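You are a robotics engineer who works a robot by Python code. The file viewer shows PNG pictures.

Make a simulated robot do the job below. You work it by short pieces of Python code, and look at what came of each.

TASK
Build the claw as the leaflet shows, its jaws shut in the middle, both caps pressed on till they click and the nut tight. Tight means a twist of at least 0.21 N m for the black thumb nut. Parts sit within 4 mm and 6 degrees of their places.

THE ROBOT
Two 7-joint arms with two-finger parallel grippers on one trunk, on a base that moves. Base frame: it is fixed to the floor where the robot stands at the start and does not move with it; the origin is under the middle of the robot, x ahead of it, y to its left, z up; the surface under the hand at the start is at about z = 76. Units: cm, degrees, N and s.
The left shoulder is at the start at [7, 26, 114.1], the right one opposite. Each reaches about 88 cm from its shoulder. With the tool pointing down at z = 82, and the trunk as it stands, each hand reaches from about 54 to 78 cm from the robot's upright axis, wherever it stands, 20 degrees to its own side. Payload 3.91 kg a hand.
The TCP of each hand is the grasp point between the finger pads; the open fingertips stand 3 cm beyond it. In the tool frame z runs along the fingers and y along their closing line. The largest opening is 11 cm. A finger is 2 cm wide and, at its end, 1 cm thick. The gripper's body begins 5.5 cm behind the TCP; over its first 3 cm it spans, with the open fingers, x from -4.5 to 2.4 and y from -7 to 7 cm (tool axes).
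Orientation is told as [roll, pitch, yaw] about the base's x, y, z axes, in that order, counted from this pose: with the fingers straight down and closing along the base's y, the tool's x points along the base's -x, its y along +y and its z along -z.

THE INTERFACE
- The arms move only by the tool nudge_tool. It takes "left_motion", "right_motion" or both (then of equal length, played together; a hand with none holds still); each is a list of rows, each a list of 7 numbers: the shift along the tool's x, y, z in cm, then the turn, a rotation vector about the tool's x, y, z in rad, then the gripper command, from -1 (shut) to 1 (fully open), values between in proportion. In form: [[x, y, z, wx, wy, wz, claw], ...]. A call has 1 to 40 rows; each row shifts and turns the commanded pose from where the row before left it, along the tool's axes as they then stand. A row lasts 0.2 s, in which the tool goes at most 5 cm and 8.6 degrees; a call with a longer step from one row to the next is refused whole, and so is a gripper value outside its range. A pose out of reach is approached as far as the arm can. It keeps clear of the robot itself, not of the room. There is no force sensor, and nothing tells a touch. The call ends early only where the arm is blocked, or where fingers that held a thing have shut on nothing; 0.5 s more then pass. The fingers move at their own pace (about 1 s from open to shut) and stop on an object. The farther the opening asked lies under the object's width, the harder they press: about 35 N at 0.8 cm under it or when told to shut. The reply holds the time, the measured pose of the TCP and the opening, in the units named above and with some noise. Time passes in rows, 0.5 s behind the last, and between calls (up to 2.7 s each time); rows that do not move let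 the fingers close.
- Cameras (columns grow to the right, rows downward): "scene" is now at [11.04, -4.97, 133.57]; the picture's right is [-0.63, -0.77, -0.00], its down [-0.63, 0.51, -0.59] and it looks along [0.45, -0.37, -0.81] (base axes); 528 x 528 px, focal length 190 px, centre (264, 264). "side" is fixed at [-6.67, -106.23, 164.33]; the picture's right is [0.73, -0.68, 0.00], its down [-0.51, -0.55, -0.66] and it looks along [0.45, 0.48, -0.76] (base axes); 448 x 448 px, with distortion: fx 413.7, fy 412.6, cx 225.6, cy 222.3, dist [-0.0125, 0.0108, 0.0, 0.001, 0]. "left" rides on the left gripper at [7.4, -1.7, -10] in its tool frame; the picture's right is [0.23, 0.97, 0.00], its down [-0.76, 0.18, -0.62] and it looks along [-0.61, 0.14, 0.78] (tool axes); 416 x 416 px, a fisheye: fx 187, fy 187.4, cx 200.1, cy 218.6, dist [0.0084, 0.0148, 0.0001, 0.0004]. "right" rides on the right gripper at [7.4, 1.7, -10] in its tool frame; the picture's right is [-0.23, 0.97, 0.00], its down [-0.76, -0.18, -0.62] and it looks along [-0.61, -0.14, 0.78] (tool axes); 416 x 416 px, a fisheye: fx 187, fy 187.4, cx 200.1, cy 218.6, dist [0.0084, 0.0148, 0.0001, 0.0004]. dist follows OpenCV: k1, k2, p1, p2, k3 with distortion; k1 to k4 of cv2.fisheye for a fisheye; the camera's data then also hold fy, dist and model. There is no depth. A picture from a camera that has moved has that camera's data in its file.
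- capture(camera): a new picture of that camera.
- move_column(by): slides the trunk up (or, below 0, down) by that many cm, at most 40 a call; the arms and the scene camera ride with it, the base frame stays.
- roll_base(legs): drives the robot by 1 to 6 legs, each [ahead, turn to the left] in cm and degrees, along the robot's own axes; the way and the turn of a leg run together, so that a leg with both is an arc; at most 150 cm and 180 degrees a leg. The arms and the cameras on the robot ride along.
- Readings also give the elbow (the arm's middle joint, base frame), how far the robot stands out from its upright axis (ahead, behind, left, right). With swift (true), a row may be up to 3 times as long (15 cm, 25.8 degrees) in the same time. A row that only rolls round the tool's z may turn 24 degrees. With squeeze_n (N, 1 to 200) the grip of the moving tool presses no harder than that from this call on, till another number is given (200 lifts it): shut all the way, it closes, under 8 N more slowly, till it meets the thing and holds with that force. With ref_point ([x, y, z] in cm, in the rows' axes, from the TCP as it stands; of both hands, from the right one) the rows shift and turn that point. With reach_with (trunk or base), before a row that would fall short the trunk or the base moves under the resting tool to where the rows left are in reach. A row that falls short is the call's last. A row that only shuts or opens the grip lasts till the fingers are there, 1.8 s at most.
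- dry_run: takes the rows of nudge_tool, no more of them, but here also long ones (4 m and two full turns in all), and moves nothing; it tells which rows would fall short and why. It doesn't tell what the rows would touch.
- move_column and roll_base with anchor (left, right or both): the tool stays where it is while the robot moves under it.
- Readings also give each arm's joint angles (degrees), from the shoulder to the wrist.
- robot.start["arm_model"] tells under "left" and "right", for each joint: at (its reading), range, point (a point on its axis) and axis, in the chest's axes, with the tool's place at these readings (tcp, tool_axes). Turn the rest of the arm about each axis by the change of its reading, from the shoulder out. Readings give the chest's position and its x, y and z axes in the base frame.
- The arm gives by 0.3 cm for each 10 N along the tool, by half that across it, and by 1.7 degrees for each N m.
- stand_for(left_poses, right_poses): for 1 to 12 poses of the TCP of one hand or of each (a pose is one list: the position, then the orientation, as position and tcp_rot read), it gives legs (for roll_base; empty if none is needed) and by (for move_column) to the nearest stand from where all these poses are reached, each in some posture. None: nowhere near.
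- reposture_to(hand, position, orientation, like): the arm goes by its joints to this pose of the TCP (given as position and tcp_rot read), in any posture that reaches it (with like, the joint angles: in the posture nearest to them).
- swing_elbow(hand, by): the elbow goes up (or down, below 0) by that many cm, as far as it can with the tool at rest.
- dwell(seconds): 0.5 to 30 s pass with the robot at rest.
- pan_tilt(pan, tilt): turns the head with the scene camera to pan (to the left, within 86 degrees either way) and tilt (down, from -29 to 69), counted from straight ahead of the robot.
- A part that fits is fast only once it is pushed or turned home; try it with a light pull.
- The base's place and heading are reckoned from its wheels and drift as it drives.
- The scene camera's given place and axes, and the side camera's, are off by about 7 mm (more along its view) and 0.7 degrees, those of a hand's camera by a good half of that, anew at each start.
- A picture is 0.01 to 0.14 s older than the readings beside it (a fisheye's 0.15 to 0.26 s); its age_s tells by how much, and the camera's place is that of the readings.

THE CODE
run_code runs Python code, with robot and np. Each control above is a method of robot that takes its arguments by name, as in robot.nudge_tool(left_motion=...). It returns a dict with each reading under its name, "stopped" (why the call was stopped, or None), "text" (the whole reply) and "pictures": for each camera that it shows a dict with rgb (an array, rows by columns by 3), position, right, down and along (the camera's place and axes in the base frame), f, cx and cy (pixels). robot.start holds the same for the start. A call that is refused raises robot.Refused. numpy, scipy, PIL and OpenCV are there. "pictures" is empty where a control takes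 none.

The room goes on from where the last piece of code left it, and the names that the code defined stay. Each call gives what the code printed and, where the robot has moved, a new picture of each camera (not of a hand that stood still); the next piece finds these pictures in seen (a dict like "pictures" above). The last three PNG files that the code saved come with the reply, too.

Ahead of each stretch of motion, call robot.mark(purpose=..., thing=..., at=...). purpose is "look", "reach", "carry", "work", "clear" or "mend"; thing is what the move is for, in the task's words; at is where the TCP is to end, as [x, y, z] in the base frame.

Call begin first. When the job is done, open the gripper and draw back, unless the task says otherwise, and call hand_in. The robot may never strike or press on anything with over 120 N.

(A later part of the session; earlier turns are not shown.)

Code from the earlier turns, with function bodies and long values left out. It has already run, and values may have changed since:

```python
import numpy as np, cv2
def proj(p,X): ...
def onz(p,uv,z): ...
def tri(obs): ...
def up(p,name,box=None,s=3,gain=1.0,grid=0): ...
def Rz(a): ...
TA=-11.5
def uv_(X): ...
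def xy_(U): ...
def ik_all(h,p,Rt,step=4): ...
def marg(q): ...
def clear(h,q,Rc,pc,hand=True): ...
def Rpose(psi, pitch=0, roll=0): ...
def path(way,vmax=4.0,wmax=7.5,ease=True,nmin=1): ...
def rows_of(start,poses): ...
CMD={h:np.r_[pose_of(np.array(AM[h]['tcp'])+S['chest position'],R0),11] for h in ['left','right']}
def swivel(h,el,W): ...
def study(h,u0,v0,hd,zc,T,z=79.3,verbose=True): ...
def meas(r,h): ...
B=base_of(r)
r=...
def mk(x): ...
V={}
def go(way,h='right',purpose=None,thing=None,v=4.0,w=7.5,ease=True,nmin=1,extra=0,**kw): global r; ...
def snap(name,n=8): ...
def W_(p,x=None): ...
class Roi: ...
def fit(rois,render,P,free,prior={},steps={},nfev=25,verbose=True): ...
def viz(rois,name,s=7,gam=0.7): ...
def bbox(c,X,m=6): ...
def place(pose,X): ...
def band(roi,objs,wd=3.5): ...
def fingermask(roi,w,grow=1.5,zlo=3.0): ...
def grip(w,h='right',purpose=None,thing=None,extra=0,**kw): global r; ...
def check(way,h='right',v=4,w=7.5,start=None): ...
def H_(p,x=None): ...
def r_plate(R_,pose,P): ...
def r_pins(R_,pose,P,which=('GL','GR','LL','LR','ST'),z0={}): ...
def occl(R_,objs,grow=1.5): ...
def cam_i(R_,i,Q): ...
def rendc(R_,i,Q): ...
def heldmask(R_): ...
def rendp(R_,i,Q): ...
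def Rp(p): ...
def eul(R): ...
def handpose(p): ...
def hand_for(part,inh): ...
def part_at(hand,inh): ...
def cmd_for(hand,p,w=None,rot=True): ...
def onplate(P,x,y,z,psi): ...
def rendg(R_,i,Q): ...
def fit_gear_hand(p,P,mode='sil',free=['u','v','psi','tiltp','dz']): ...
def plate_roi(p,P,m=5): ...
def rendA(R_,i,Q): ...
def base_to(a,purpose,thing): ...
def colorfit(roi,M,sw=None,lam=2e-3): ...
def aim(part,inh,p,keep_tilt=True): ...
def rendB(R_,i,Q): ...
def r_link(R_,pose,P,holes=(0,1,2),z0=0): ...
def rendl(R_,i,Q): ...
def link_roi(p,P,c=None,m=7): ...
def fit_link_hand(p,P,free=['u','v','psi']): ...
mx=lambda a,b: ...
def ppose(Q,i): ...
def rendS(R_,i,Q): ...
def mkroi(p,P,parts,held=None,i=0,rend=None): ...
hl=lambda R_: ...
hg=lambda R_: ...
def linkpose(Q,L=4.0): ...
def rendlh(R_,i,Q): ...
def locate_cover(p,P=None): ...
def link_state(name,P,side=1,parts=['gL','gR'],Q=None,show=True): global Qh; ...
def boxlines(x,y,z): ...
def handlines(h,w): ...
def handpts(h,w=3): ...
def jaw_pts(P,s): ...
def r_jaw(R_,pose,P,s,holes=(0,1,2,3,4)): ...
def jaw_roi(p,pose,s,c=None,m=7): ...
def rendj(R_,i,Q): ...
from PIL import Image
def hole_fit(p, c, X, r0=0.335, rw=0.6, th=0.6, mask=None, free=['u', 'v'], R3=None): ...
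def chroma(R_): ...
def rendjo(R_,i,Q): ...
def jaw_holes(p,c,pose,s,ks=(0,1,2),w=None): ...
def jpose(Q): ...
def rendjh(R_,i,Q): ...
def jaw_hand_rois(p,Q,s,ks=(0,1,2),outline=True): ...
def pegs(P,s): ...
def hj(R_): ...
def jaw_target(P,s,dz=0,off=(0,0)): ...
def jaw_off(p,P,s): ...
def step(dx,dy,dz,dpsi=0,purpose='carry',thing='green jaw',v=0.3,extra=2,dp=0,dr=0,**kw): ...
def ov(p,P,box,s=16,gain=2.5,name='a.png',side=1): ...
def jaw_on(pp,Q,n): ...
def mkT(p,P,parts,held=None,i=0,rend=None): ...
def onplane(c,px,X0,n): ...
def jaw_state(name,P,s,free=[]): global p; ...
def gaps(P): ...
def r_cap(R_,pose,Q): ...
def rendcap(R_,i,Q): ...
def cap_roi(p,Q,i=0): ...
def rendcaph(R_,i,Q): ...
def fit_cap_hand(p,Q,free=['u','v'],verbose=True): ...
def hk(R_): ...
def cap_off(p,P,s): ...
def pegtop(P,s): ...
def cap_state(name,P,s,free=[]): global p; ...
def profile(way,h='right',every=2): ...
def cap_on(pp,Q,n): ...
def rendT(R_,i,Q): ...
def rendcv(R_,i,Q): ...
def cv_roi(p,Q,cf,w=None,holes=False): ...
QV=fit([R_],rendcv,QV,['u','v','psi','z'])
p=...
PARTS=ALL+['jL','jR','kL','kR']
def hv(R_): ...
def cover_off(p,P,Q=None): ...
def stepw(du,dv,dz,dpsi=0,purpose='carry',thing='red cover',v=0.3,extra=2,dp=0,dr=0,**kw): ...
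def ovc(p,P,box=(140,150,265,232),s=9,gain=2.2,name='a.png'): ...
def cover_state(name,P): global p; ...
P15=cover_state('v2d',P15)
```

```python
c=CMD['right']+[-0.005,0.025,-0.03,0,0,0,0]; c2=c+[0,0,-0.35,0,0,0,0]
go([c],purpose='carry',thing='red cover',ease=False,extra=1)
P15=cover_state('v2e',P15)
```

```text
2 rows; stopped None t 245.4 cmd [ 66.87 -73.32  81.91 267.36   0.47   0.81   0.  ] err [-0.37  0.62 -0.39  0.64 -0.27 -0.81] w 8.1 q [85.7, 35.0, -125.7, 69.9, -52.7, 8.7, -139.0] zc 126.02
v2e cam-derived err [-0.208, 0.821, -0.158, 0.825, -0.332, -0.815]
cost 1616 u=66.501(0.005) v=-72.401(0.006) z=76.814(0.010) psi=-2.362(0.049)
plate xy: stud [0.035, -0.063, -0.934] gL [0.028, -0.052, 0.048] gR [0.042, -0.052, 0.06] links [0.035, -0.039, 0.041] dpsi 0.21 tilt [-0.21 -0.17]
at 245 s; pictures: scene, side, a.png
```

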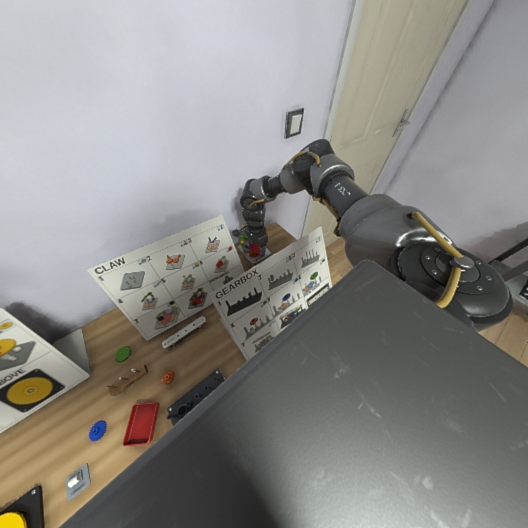

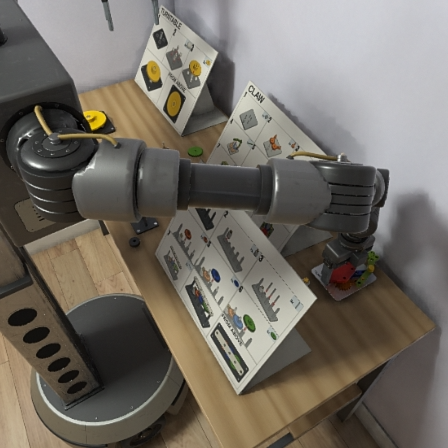

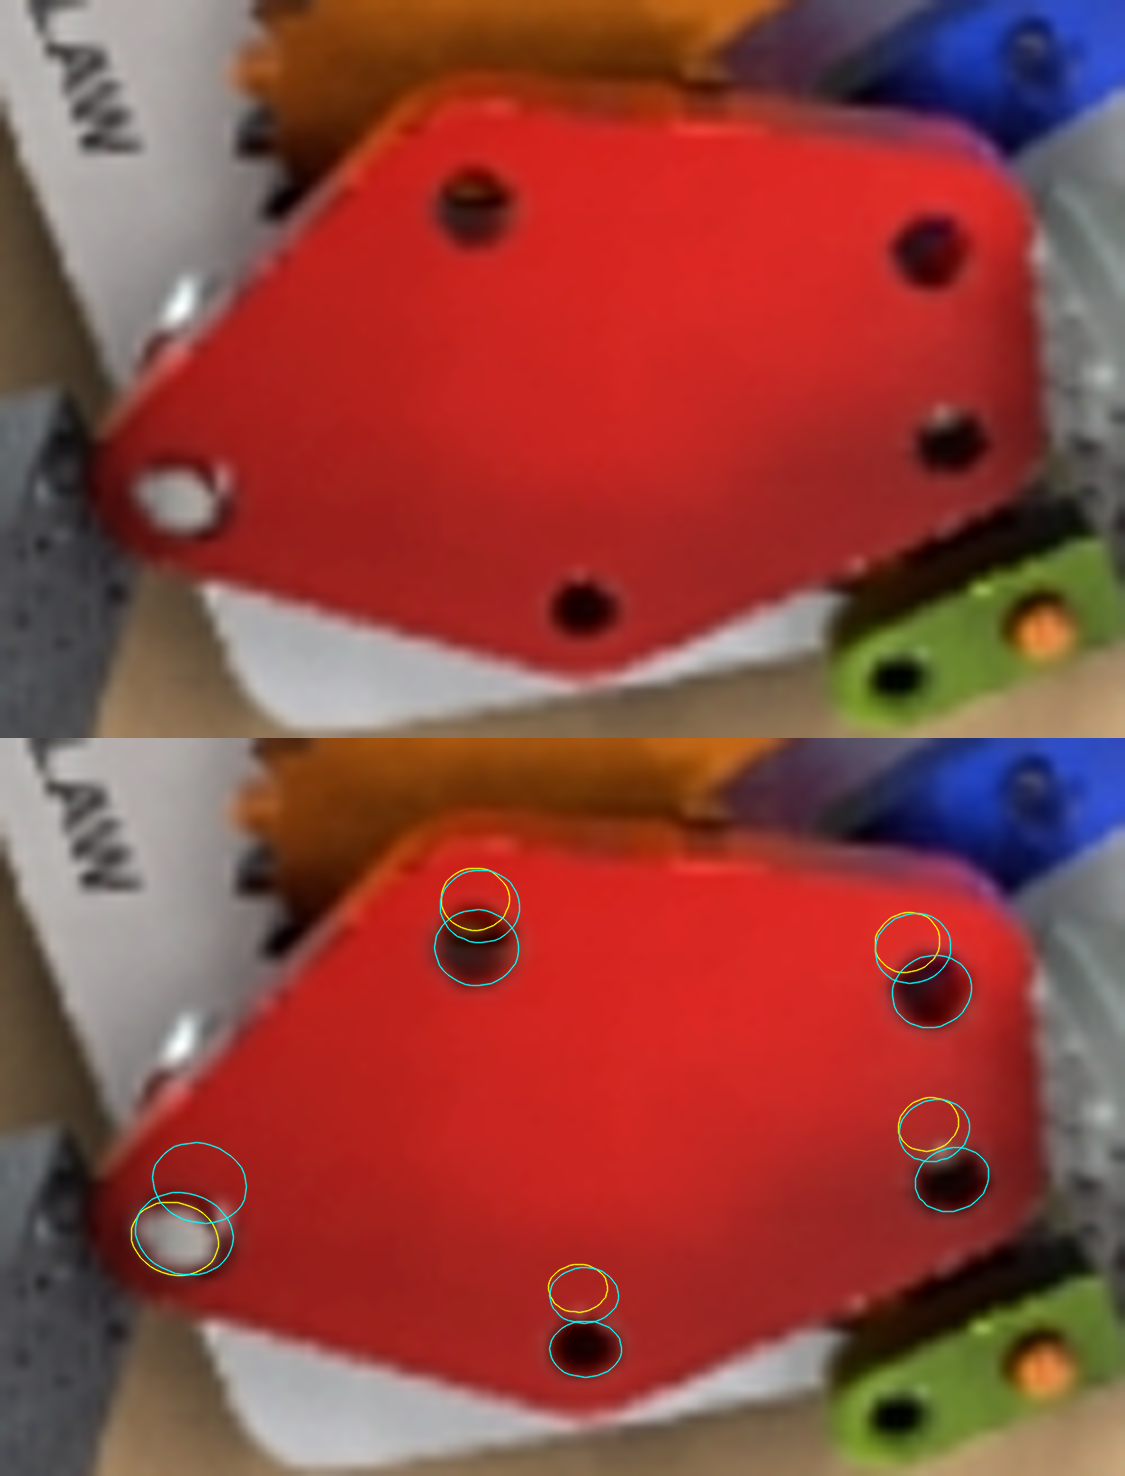

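```python
stepw(0.0,0.01,-0.35,v=0.09)
P15=cover_state('v2f',P15)
```

```text
6 rows; stopped None t 246.7 cmd [ 66.87 -73.31  81.56 267.36   0.47   0.81   0.  ] err [-0.31  0.56 -0.18  0.64 -0.37 -0.81] w 8.1 q [85.3, 34.8, -125.7, 69.3, -52.4, 8.8, -139.2] zc 126.02
v2f cam-derived err [-0.149, 0.734, -0.234, 0.744, -0.312, -0.862]
cost 1586 u=66.572(0.005) v=-72.531(0.006) z=76.730(0.009) psi=-2.354(0.047)
plate xy: stud [0.019, -0.006, -1.274] gL [0.014, 0.001, -0.294] gR [0.023, 0.001, -0.281] links [0.019, 0.008, -0.303] dpsi 0.12 tilt [-0.26 -0.19]
at 247 s; pictures: scene, right, side, a.png
```

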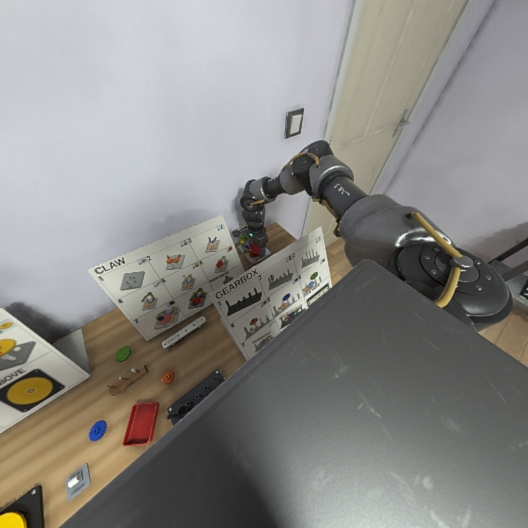

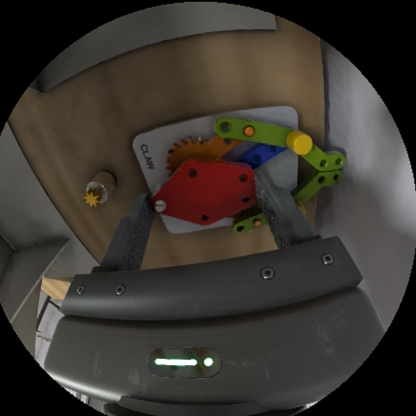

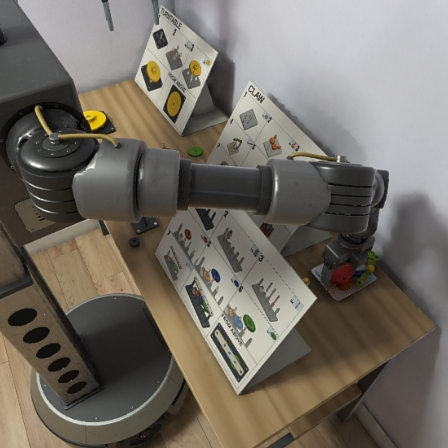

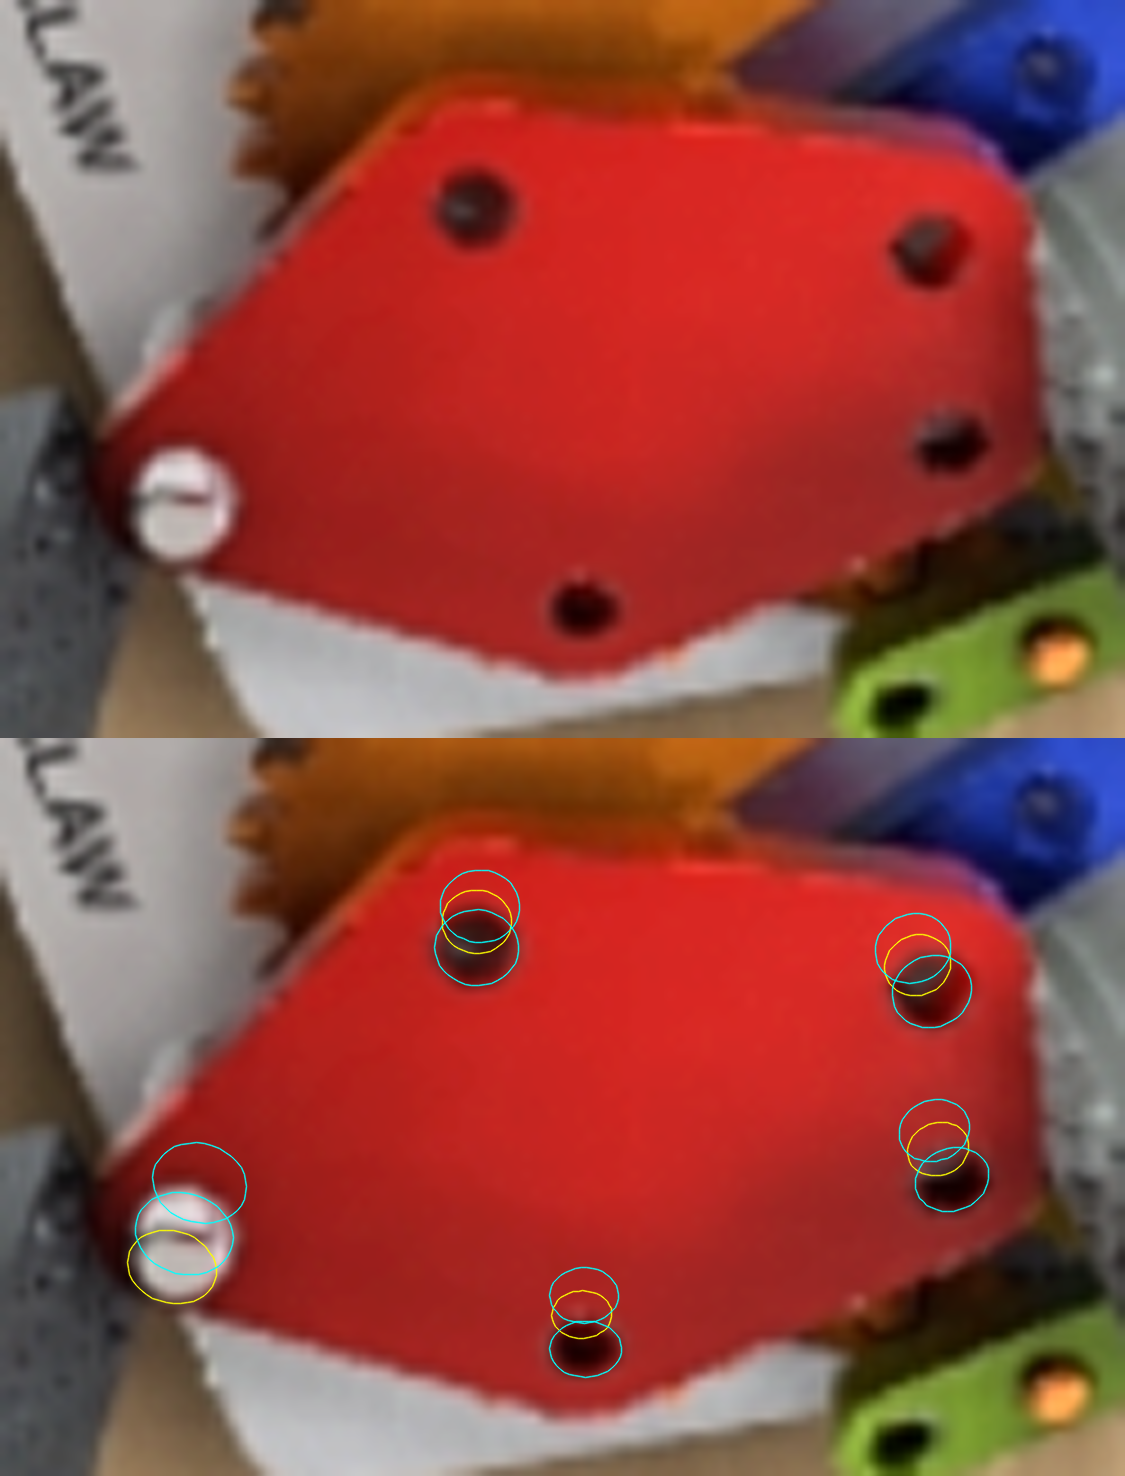

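```python
stepw(0.0,0.0,-0.72,v=0.15)
P15=cover_state('v2g',P15)
```

```text
7 rows; stopped None t 248.2 cmd [ 66.87 -73.31  80.84 267.36   0.47   0.81   0.  ] err [-0.21  0.58 -0.26  0.64 -0.27 -0.91] w 8.1 q [84.4, 34.3, -125.8, 68.1, -51.8, 9.1, -139.6] zc 126.03
v2g cam-derived err [-0.208, 0.761, -0.095, 0.873, -0.329, -0.908]
cost 1778 u=66.509(0.004) v=-72.486(0.005) z=76.821(0.008) psi=-2.222(0.043)
plate xy: stud [0.021, -0.024, -1.943] gL [0.017, -0.018, -0.966] gR [0.025, -0.018, -0.954] links [0.021, -0.011, -0.978] dpsi 0.12 tilt [-0.31 -0.17]
at 248 s; pictures: scene, right, side, a.png
```

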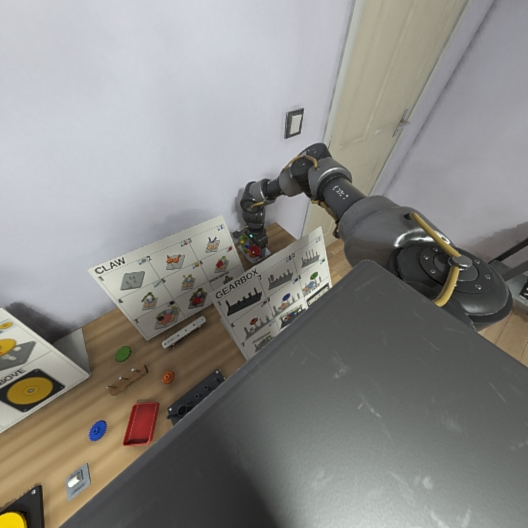

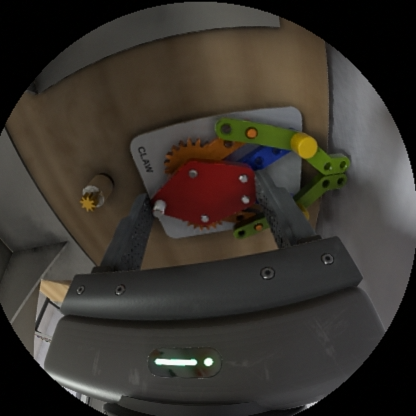

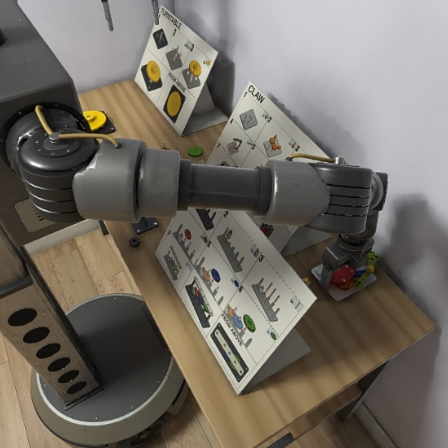

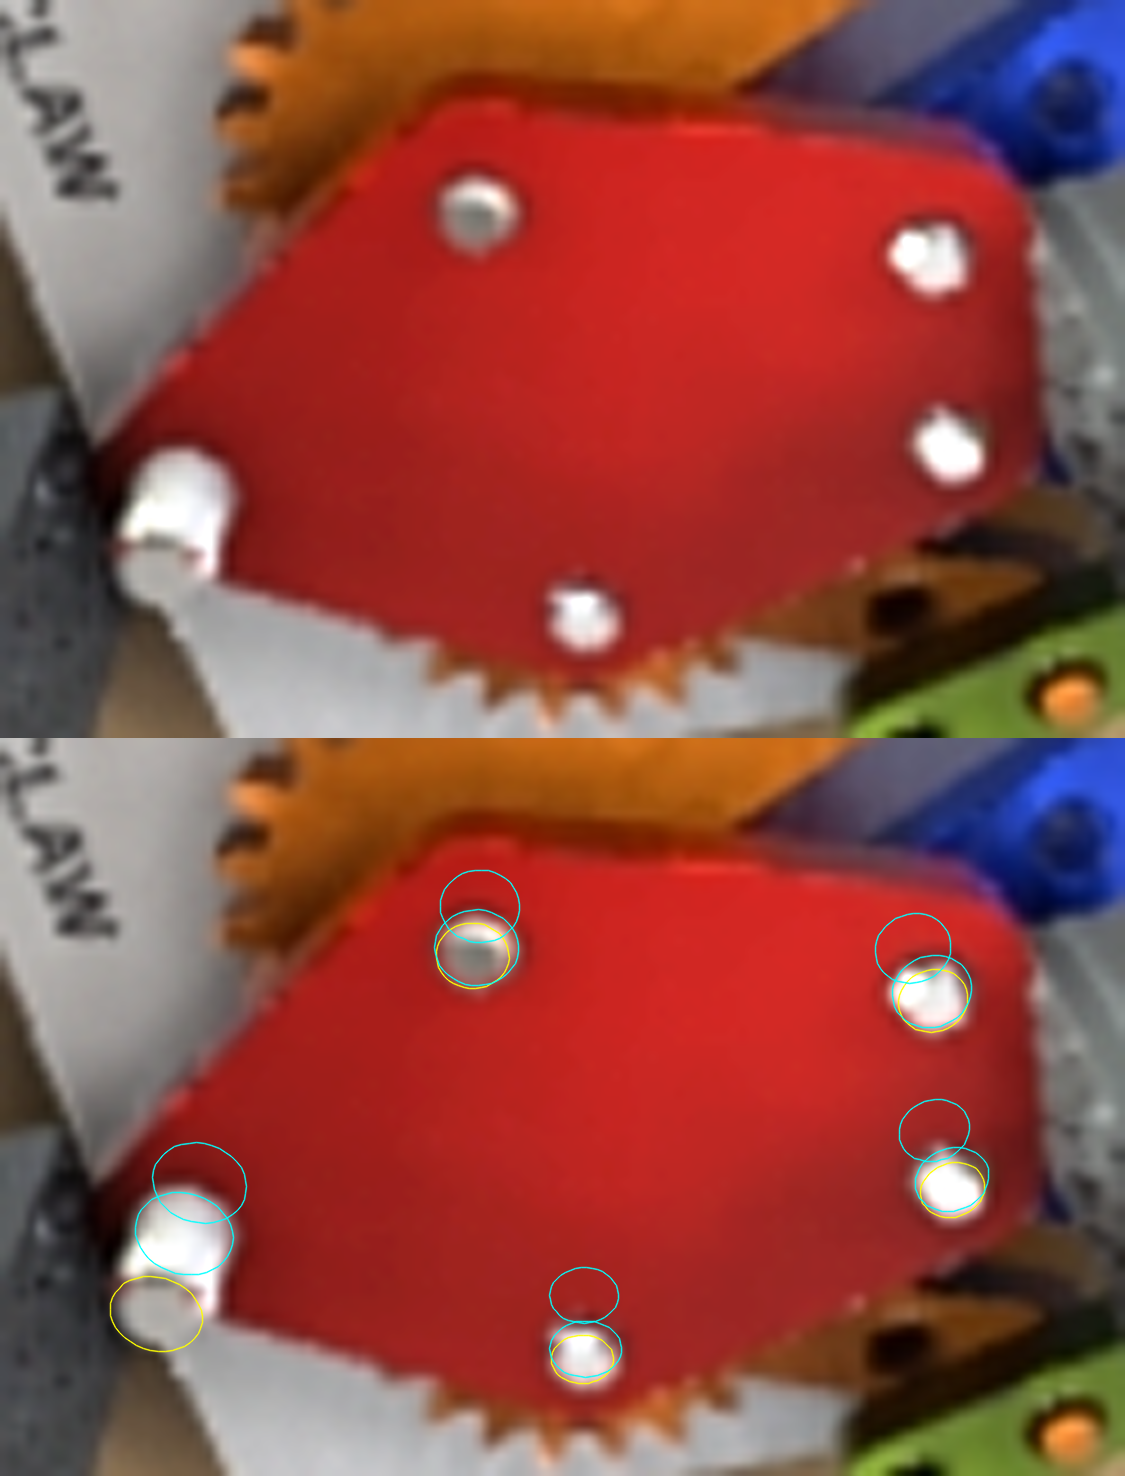

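```python
ims=[]
for n_,(x,y) in(('j2a',(304,110)),('j2b',(354,130)),('j2c',(370,137))):
    I=V[n_]['rgb'][y-25:y+25,x-25:x+25].astype(float); ims.append(cv2.resize((np.clip(I/110,0,1)**0.7*255).astype(np.uint8),None,fx=12,fy=12,interpolation=cv2.INTER_CUBIC))
Image.fromarray(np.hstack(ims)).save('a.png')
up(V['j2a'],'b.png',(5,85,105,235),7,gain=1.8)
c0=CMD['right'].copy()
wayn=[c0+[0,0,3,0,0,0,8.6],[62,-73,94,266,0,0,6],[56,-62,102,266,0,0,5],[50,-40,103,268,0,0,4.6],[37,-31.5,98,270,0,0,4.6],[29,-34.5,88,270,0,0,4.6],[28.1,-35.9,82,270,0,0,4.6],[28.1,-35.9,79.6,270,0,0,4.6]]
o=profile(wayn,every=4)
ps=path([CMD['right']]+[np.array(x,float) for x in wayn],5,8.5,False); d=robot.dry_run(right_motion=rows_of(CMD['right'],ps)); print(len(ps),d['text'][:1500])
```

```text
[ 67. -73.  82. 267.] 7.3 claw | 2.7 claw [  86.   35. -126.   70.  -52.    8. -139.]
[ 65. -73.  89. 267.] 9.3 claw | 2.7 claw [  95.   41. -124.   82.  -60.    7. -134.]
[ 61. -72.  96. 266.] 13.3 claw | 7.1 claw [ 104.   47. -122.   98.  -67.    6. -126.]
[ 58. -67. 100. 266.] 13.3 gear | 7.3 gear [ 109.   45. -118.  111.  -72.    7. -112.]
[ 55. -60. 102. 266.] 12.9 gear | 6.2 gear [ 110.   38. -114.  119.  -72.    8.  -96.]
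[ 54. -52. 103. 267.] 12.3 gear | 4.3 gear [ 109.   27. -110.  122.  -71.    8.  -83.]
[ 52. -45. 103. 267.] 11.7 gear | 2.4 gear [ 108.   16. -107.  120.  -71.    9.  -74.]
[ 48. -38. 103. 268.] 11.1 gear | 3.0 gear [ 107.    5. -104.  120.  -71.    9.  -64.]
[ 42. -33. 101. 270.] 11.6 gear | 5.7 gear [ 105.   -6. -103.  123.  -70.    5.  -51.]
[ 36. -32.  97. 270.] 13.3 gear | 8.8 gear [  99.  -15. -103.  128.  -72.   -3.  -38.]
[ 31. -33.  91. 270.] 11.7 gear | 6.8 gear [  87.  -15. -109.  133.  -76.  -15.  -34.]
[ 28. -36.  84. 270.] 5.9 gear | 4.3 gear [  75.  -15. -120.  128.  -76.  -27.  -37.]
[ 28. -36.  80. 270.] 2.2 gear | 3.5 gear [  68.  -15. -124.  122.  -76.  -33.  -41.]
19 every row is in reach
at 248 s; pictures: scene, side, a.png, b.png
```

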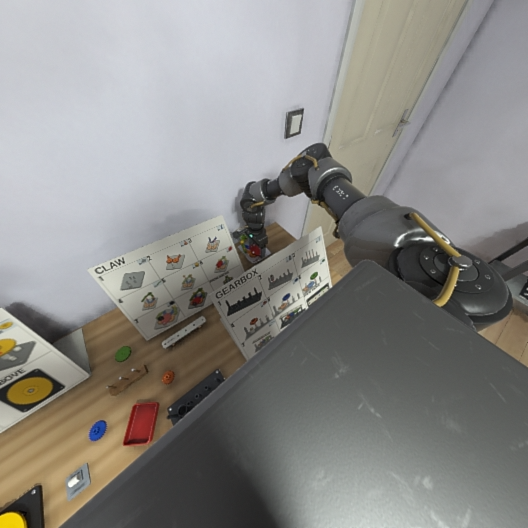

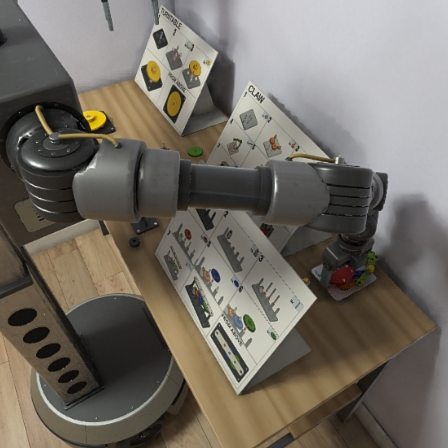

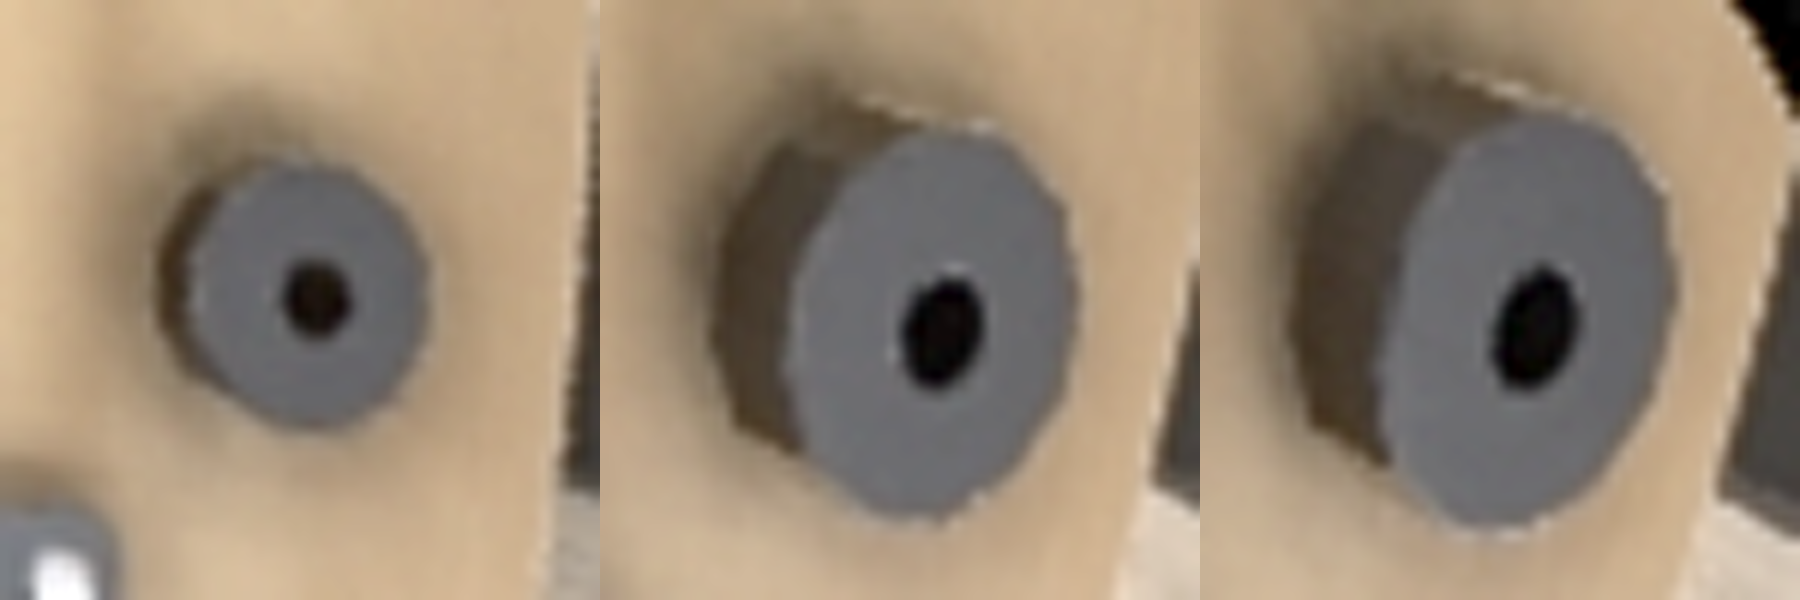

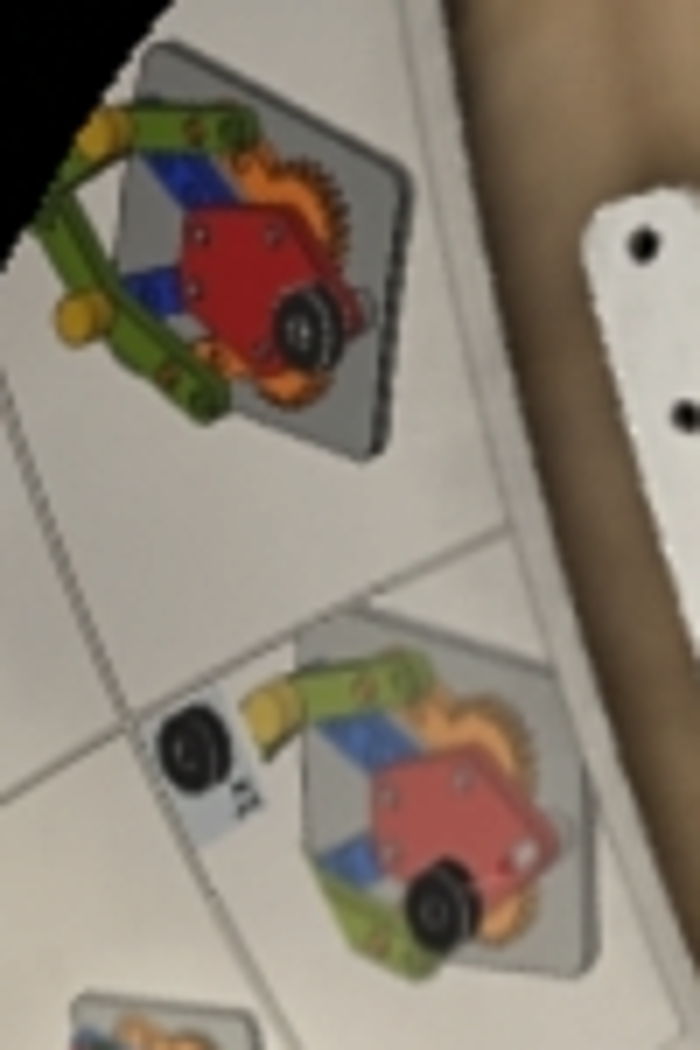

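```python
T={'nut':(28.2,-35.6,270,0,0)}
for du,hd,zc in[(0,0,126),(0,0,132),(0,0,138),(-6,0,126),(-12,0,126),(0,15,126)]:
    Rc=Rz(hd); pc=np.array([B[0]+du,B[1],zc]); o=[s for s in ik_all('right',Rc.T@(np.array([28.2,-35.6,79.3])-pc),Rz(-hd-TA)@Rpose(270,0,0),2) if s[0][2]<-60 and s[0][1]<85 and s[1][2]+zc>104]
    o.sort(key=lambda s:s[1][2]); print(du,hd,zc)
    for s in o[::max(1,len(o)//5)]:
        a,b=clear('right',s[0],Rc,pc); print('   sw %.0f m%.0f'%(swivel('right',s[1],s[3]),marg(s[0])),s[0].round(),(Rc@s[1]+pc).round(),'%.1f %s'%a)
print([j['range'] for j in robot.start['arm_model']['right']['joints']] if 'joints' in robot.start['arm_model']['right'] else robot.start['arm_model']['right'].keys())
print(r['text'])
```

```text
0 0 126
   sw -71 m6 [  67.  -16. -124.  121.  -78.  -32.  -40.] [ 48. -47. 111.] 1.8 gear
   sw -57 m0 [  76.  -23. -133.  121.  -63.  -30.  -38.] [ 48. -43. 116.] 5.3 gear
0 0 132
   sw -84 m5 [  55.   -9. -121.  109.  -79.  -40.  -56.] [ 46. -51. 110.] 0.5 gear
   sw -77 m11 [  60.  -12. -127.  110.  -72.  -38.  -54.] [ 47. -50. 112.] 2.8 gear
   sw -70 m7 [  63.  -16. -132.  111.  -66.  -36.  -52.] [ 47. -48. 114.] 4.2 gear
   sw -64 m4 [  67.  -19. -137.  111.  -60.  -34.  -50.] [ 47. -46. 116.] 5.4 gear
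   sw -58 m1 [  70.  -22. -141.  111.  -55.  -32.  -48.] [ 47. -44. 118.] 6.6 gear
0 0 138
   sw -110 m3 [  38.    0. -105.   95.  -81.  -53.  -82.] [ 39. -57. 108.] 2.1 gear
   sw -101 m9 [  43.   -2. -113.   96.  -75.  -49.  -78.] [ 41. -56. 110.] 2.0 gear
   sw -92 m14 [  48.   -5. -121.   97.  -70.  -45.  -74.] [ 43. -54. 112.] 3.1 gear
   sw -83 m14 [  52.   -9. -128.   98.  -64.  -41.  -70.] [ 44. -52. 114.] 4.7 gear
   sw -75 m11 [  56.  -12. -135.   99.  -58.  -38.  -66.] [ 45. -50. 116.] 5.6 gear
   sw -67 m6 [  60.  -17. -141.  100.  -53.  -35.  -62.] [ 46. -47. 118.] 6.8 gear
-6 0 126
   sw -77 m3 [  66.   -6. -114.  115.  -81.  -31.  -56.] [ 44. -53. 110.] 0.8 gear
   sw -66 m13 [  73.  -10. -123.  116.  -70.  -28.  -54.] [ 45. -51. 114.] 4.5 gear
   sw -57 m8 [  79.  -15. -130.  116.  -61.  -26.  -52.] [ 45. -48. 117.] 6.8 gear
   sw -48 m4 [  83.  -19. -136.  117.  -52.  -24.  -50.] [ 45. -46. 120.] 8.6 gear
-12 0 126
   sw -76 m6 [  68.   -2. -110.  107.  -78.  -27.  -70.] [ 39. -56. 111.] 4.4 gear
   sw -68 m14 [  73.   -4. -117.  108.  -70.  -24.  -68.] [ 40. -55. 114.] 6.2 gear
   sw -61 m16 [  78.   -7. -123.  109.  -63.  -22.  -66.] [ 40. -53. 116.] 8.3 gear
   sw -54 m13 [  82.  -10. -129.  109.  -57.  -20.  -64.] [ 40. -51. 119.] 8.9 gear
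   sw -48 m10 [  85.  -13. -134.  110.  -50.  -18.  -62.] [ 40. -49. 121.] 8.9 gear
   sw -42 m7 [  88.  -16. -139.  110.  -44.  -17.  -60.] [ 40. -48. 123.] 8.9 gear
   sw -36 m4 [  91.  -19. -143.  111.  -38.  -16.  -58.] [ 39. -46. 124.] 8.9 gear
0 15 126
dict_keys(['at', 'range', 'point', 'axis', 'slides', 'tcp', 'tool_axes'])
clock: 248.2
left_position: [50.2, -8.76, 118.24]
left_tcp_rot: [0.0, -0.3, 63.6]
left_grip_width: 11.0
left_joint angles: [144.6, 47.1, -128.9, 123.2, -75.2, 31.0, -127.2]
left_elbow: [36.43, 11.47, 147.23]
right_position: [50.82, -84.56, 80.58]
right_tcp_rot: [-0.1, -0.2, -103.5]
right_grip_width: 8.1
right_joint angles: [84.4, 34.3, -125.8, 68.1, -51.8, 9.1, -139.6]
right_elbow: [31.44, -86.88, 121.02]
right joints allow a turn about the tool's z of: [330.0, -40.0]
trunk travel left (down, up): [-76.9, 17.1]
robot x, y, heading: [2.1, -35.08, -11.5]
stands out: [63.3, 28.4, 60.0, 53.4]
chest position: [1.95, -34.74, 126.03]
chest axes: [[0.9803, -0.1977, 0.0], [0.1977, 0.9803, -0.0001], [0.0, 0.0001, 1.0]]
head pan, tilt: [-39.3, 54.1]
at 248 s; pictures: none, as the robot has not moved
```

```python
study('right',B[0],B[1],0,140,{'stud%d'%ps:(63.3,-72.5,ps,0,0) for ps in(280,130,-20)},82)
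grip(9.0,purpose='clear',thing='red cover')
robot.mark(purpose='clear',thing='red cover',at=[float(x) for x in xy_(CMD['right'][:3]+[0,0,14])])
z0=meas(r,'right')[2]; r=robot.move_column(by=14); print(r['stopped'],r['chest position'],meas(r,'right'),r['right_joint angles'])
for h in CMD: CMD[h][2]+=14
p=snap('v3',10); up(p,'a.png',(120,60,300,220),6,gain=1.6)
```

```text
stud280 sw[-82,-23] m18 [  68.   29. -126.   55.  -41.    8. -154.] elbow [ 47. -76. 126.] arm 7.7 claw hand 1.7 claw
stud130 sw[-82,-23] m35 [  63.   31. -111.   52.  -49.    1.  -14.] elbow [ 46. -77. 124.] arm 7.9 claw hand 6.2 claw
stud-20 sw[-82,-23] m35 [  63.   31. -111.   52.  -49.    1.  136.] elbow [ 46. -77. 124.] arm 7.9 claw hand 5.8 claw
grip 9.03 None 249.1 [  -0.2     0.58   -0.3  -359.36   -0.27   -0.91]
None [2.08, -34.79, 139.81] [ 66.69 -72.71  94.47 -92.     0.2   -0.1 ] [84.5, 34.3, -125.8, 68.1, -51.9, 9.1, -139.5]
v3 cam-derived err [-0.121, 0.79, -0.39, 0.707, -0.352, -0.853]
at 251 s; pictures: scene, right, left, side, a.png
```

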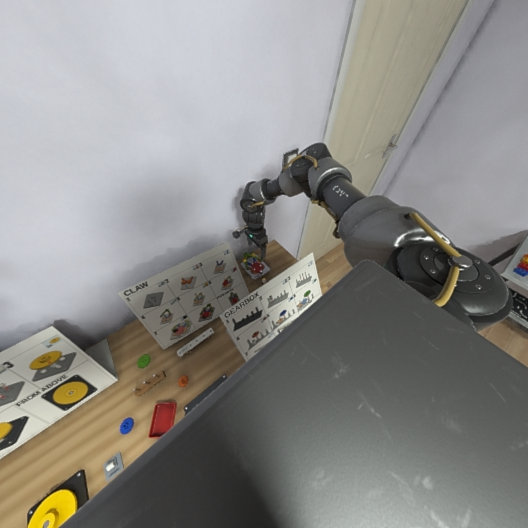

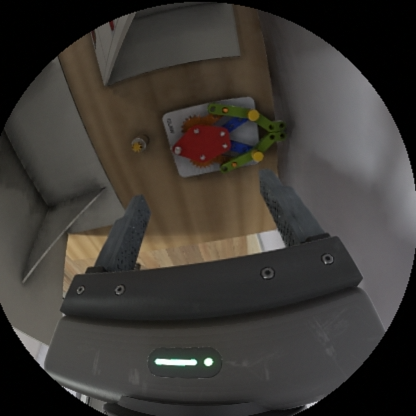

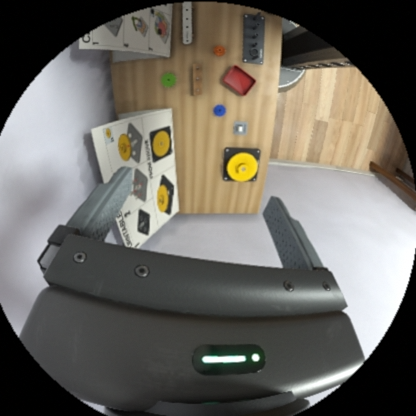

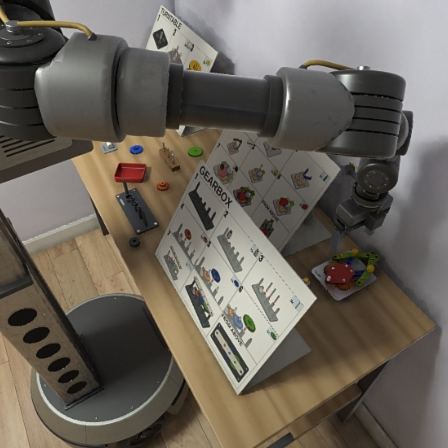

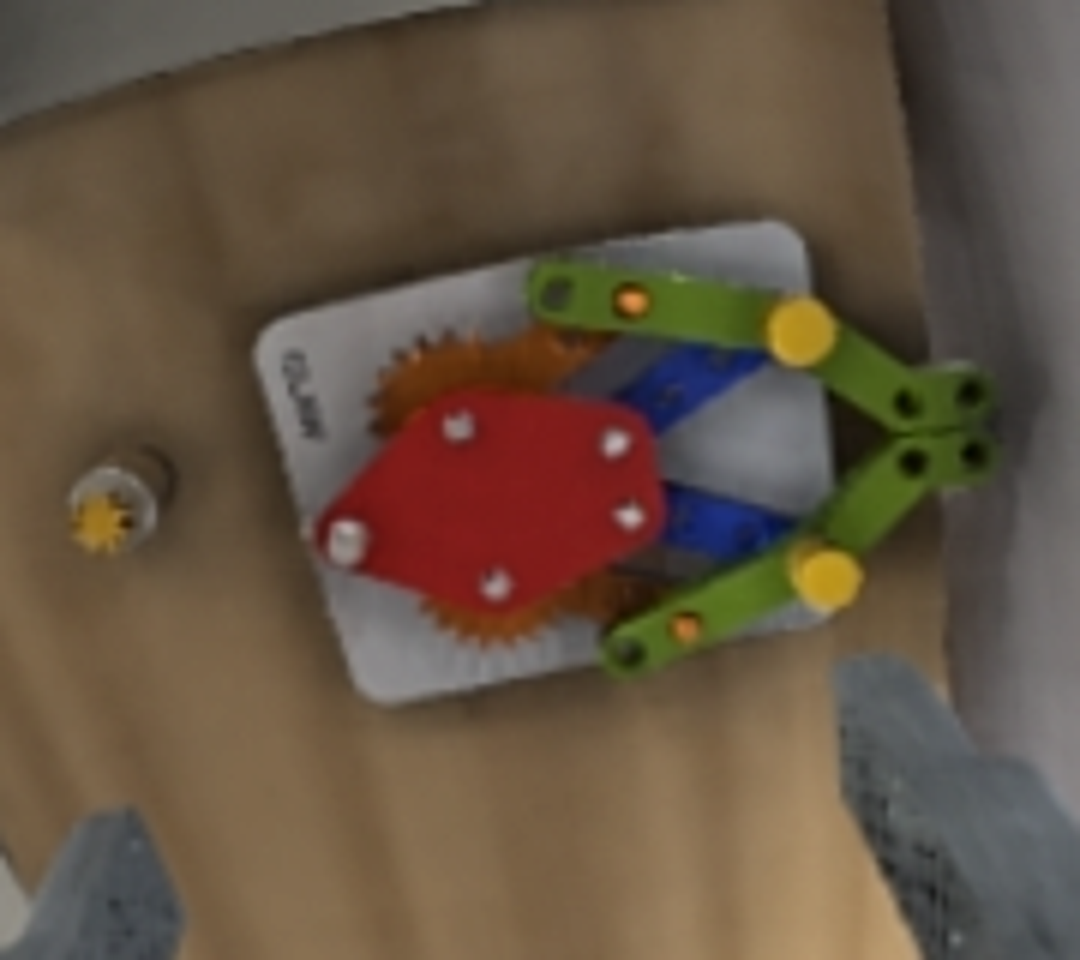

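```python
wayn=[[60.5,-69,102,267,0.3,0.5,7],[56.5,-52,104.5,268,0,0,5],[50.5,-37,104,268,0,0,4.6],[37,-31.8,98.5,270,0,0,4.6],[29,-34.8,88,270,0,0,4.6],[28.2,-35.8,83.3,270,0,0,4.6]]
o=profile(wayn+[[28.2,-35.8,79.3,270,0,0,4.6]],every=4); m=min(x[0] for ab in o for x in ab); print(m)
if check(wayn) and m>2.3:
    go(wayn,purpose='reach',thing='black thumb nut',extra=2); p=snap('n1a',10); up(p,'a.png',(110,90,290,270),5,gain=1.6)
    print(clear('right',np.array(r['right_joint angles']),Rz(B[2]),np.array([B[0],B[1],r['chest position'][2]])),uv_(np.array(r['right_elbow'])))
```

```text
[ 66. -73.  96. 267.] 9.3 wall | 3.7 claw [  86.   36. -125.   72.  -52.    7. -138.]
[ 62. -70. 101. 267.] 13.7 wall | 9.2 claw [  93.   42. -123.   92.  -59.    0. -127.]
[ 59. -64. 103. 267.] 15.9 wall | 7.5 claw [  95.   38. -120.  104.  -63.   -3. -113.]
[ 57. -56. 104. 268.] 15.8 gear | 8.2 gear [  94.   29. -117.  107.  -65.   -3. -101.]
[ 55. -48. 104. 268.] 14.6 gear | 6.0 gear [  93.   19. -114.  108.  -67.   -4.  -90.]
[ 53. -40. 104. 268.] 13.3 gear | 3.2 gear [  92.    8. -112.  107.  -69.   -5.  -80.]
[ 47. -35. 103. 268.] 12.5 gear | 5.8 gear [  89.   -2. -111.  109.  -70.   -8.  -69.]
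[ 40. -32. 100. 270.] 12.6 gear | 6.8 gear [  84.  -10. -113.  113.  -72.  -14.  -58.]
[ 34. -32.  96. 270.] 13.5 gear | 8.7 gear [  76.  -15. -119.  115.  -73.  -23.  -50.]
[ 30. -34.  90. 270.] 12.7 gear | 7.3 gear [  65.  -14. -126.  112.  -72.  -33.  -51.]
[ 28. -36.  82. 270.] 7.3 gear | 4.7 gear [  56.  -11. -132.  101.  -62.  -39.  -65.]
[ 28. -36.  79. 270.] 5.9 gear | 3.8 gear [  53.  -10. -134.   95.  -57.  -39.  -71.]
3.127170160810816
arm (np.float64(8.1), 'gear', [28.0, -36.0, 83.0]) hand (np.float64(3.1), 'gear', [52.0, -39.0, 104.0]) q [  57.  -11. -132.  103.  -64.  -39.  -62.] (20, 'every row is in reach')
24 rows; stopped None t 256.4 cmd [ 28.2 -35.8  83.3 270.    0.    0.    4.6] err [-0.82  0.34  0.42  0.7  -0.2  -0.7 ] w 4.54 q [54.8, -9.5, -127.9, 104.1, -68.0, -40.4, -63.4] zc 139.87
n1a cam-derived err [-0.678, 0.544, 0.609, 0.722, -0.191, -0.741]
((np.float64(7.63604918763985), 'gear'), (np.float64(5.38088562595915), 'gear')) [ 44.88 -50.71 117.36]
at 256 s; pictures: scene, right, side, a.png
```

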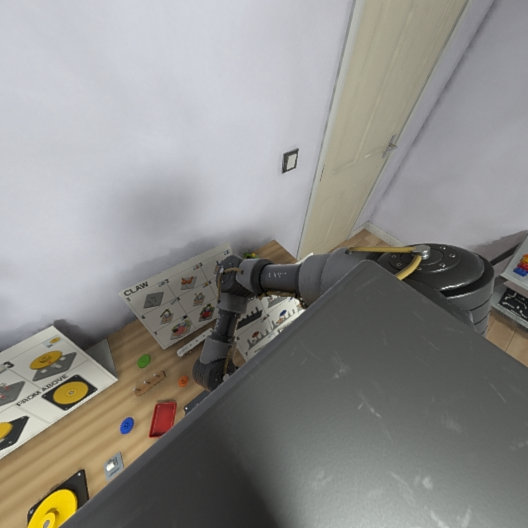

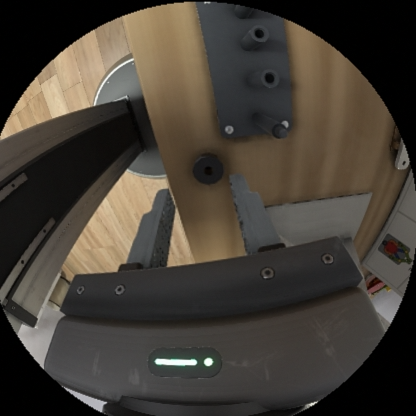

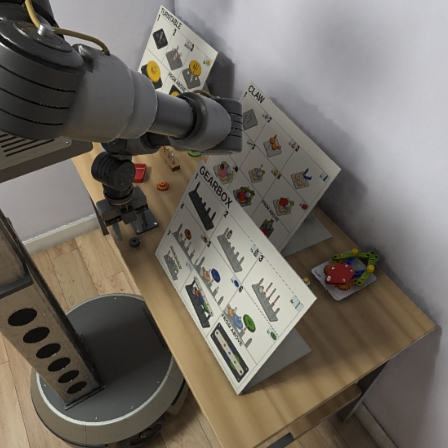

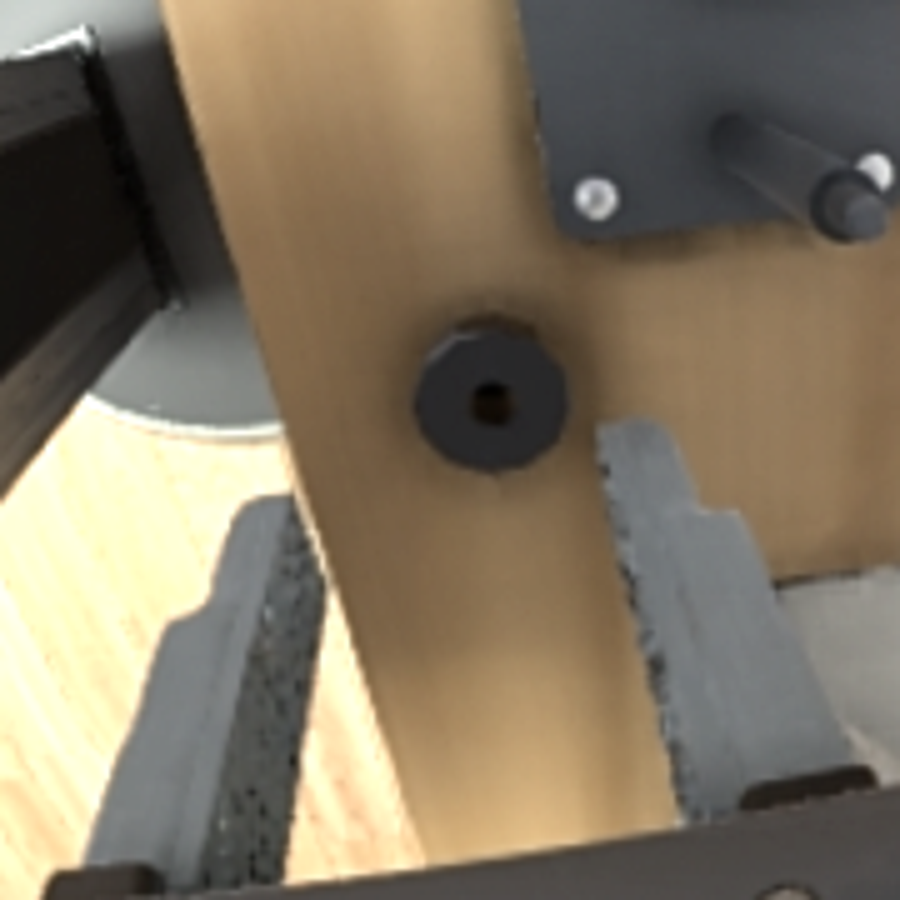

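```python
def r_nut(R_,pose,Q):
    R_.local(pose); N=Q['N']
    def sdf(x,y):
        a=(np.arctan2(y,x)+np.pi/N)%(2*np.pi/N)-np.pi/N; return np.hypot(x,y)*np.cos(a)-Q['nr']
    S_,T=R_.prism(sdf,0,Q['nh'],6); return [[S_,T,R_.disc((0,0),Q['nhr'],Q['nh'])]]
def rendn(R_,i,Q):
    s='' if i==0 else str(i); R_.setcam(W_(R_.p)); return r_nut(R_,(Q['u'+s],Q['v'+s],Q['z'],Q['psi']),Q)
def nut_roi(p,Q,i=0,wd=3):
    s='' if i==0 else str(i)
    R_=Roi(p,bbox(W_(p),np.array([[Q['u'+s]+a,Q['v'+s]+b,Q['z']+z] for a in(-1.4,1.4) for b in(-1.4,1.4) for z in(0,1.4)]),5)); R_.w=band(R_,rendn(R_,i,Q),wd)*fingermask(R_,p['w'],2); return R_
names=['n1a','j2a','j2b','j2c']; pxs=[(110+492/5-.5,90+405/5-.5),(304-25+317/12-.5,110-25+298/12-.5),(354-25+343/12-.5,130-25+333/12-.5),(370-25+335/12-.5,137-25+330/12-.5)]
print(tri([(W_(V[n]),np.array(x)) for n,x in zip(names,pxs)]))
QN=dict(N=12,nr=1.42,nh=1.3,nhr=0.41,z=76.05,psi=0)
for i,(n,x) in enumerate(zip(names,pxs)):
    s='' if i==0 else str(i); X=onz(W_(V[n]),np.array(x),77.35); QN['u'+s],QN['v'+s]=X[:2]
rs=[nut_roi(V[n],QN,i) for i,n in enumerate(names)]
fr=['u','v','u1','v1','u2','v2','u3','v3','nr','nh','nhr']
QN=fit(rs,rendn,dict(QN,N=60),fr); rs=[nut_roi(V[n],QN,i,2.5) for i,n in enumerate(names)]
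for N in(10,12,14,16):
    print(N,[round(fit(rs,rendn,dict(QN,N=N,psi=a,nr=QN['nr']*(1-(np.pi/N)**2/6)),['nr'],verbose=False,nfev=4)['cost']) for a in np.arange(0,1,1/8)*360/N])
viz(rs,'a.png',8)
```

```text
(array([ 28.03, -35.49,  77.22]), [2.869600426012224, 1.216043858274875, 2.3756583241522073, 0.7599689298067498])
cost 298 u=28.141(0.030) v=-35.277(0.029) u1=28.065(0.039) v1=-35.589(0.039) u2=27.624(0.041) v2=-35.492(0.025) u3=27.837(0.046) v3=-35.518(0.024) nr=1.469(0.015) nh=1.041(0.043) nhr=0.425(0.019)
10 [243, 248, 248, 244, 245, 240, 235, 235]
12 [201, 208, 228, 245, 254, 251, 234, 213]
14 [225, 223, 220, 219, 220, 223, 225, 225]
16 [221, 221, 219, 218, 217, 217, 218, 221]
at 256 s; pictures: a.png
```

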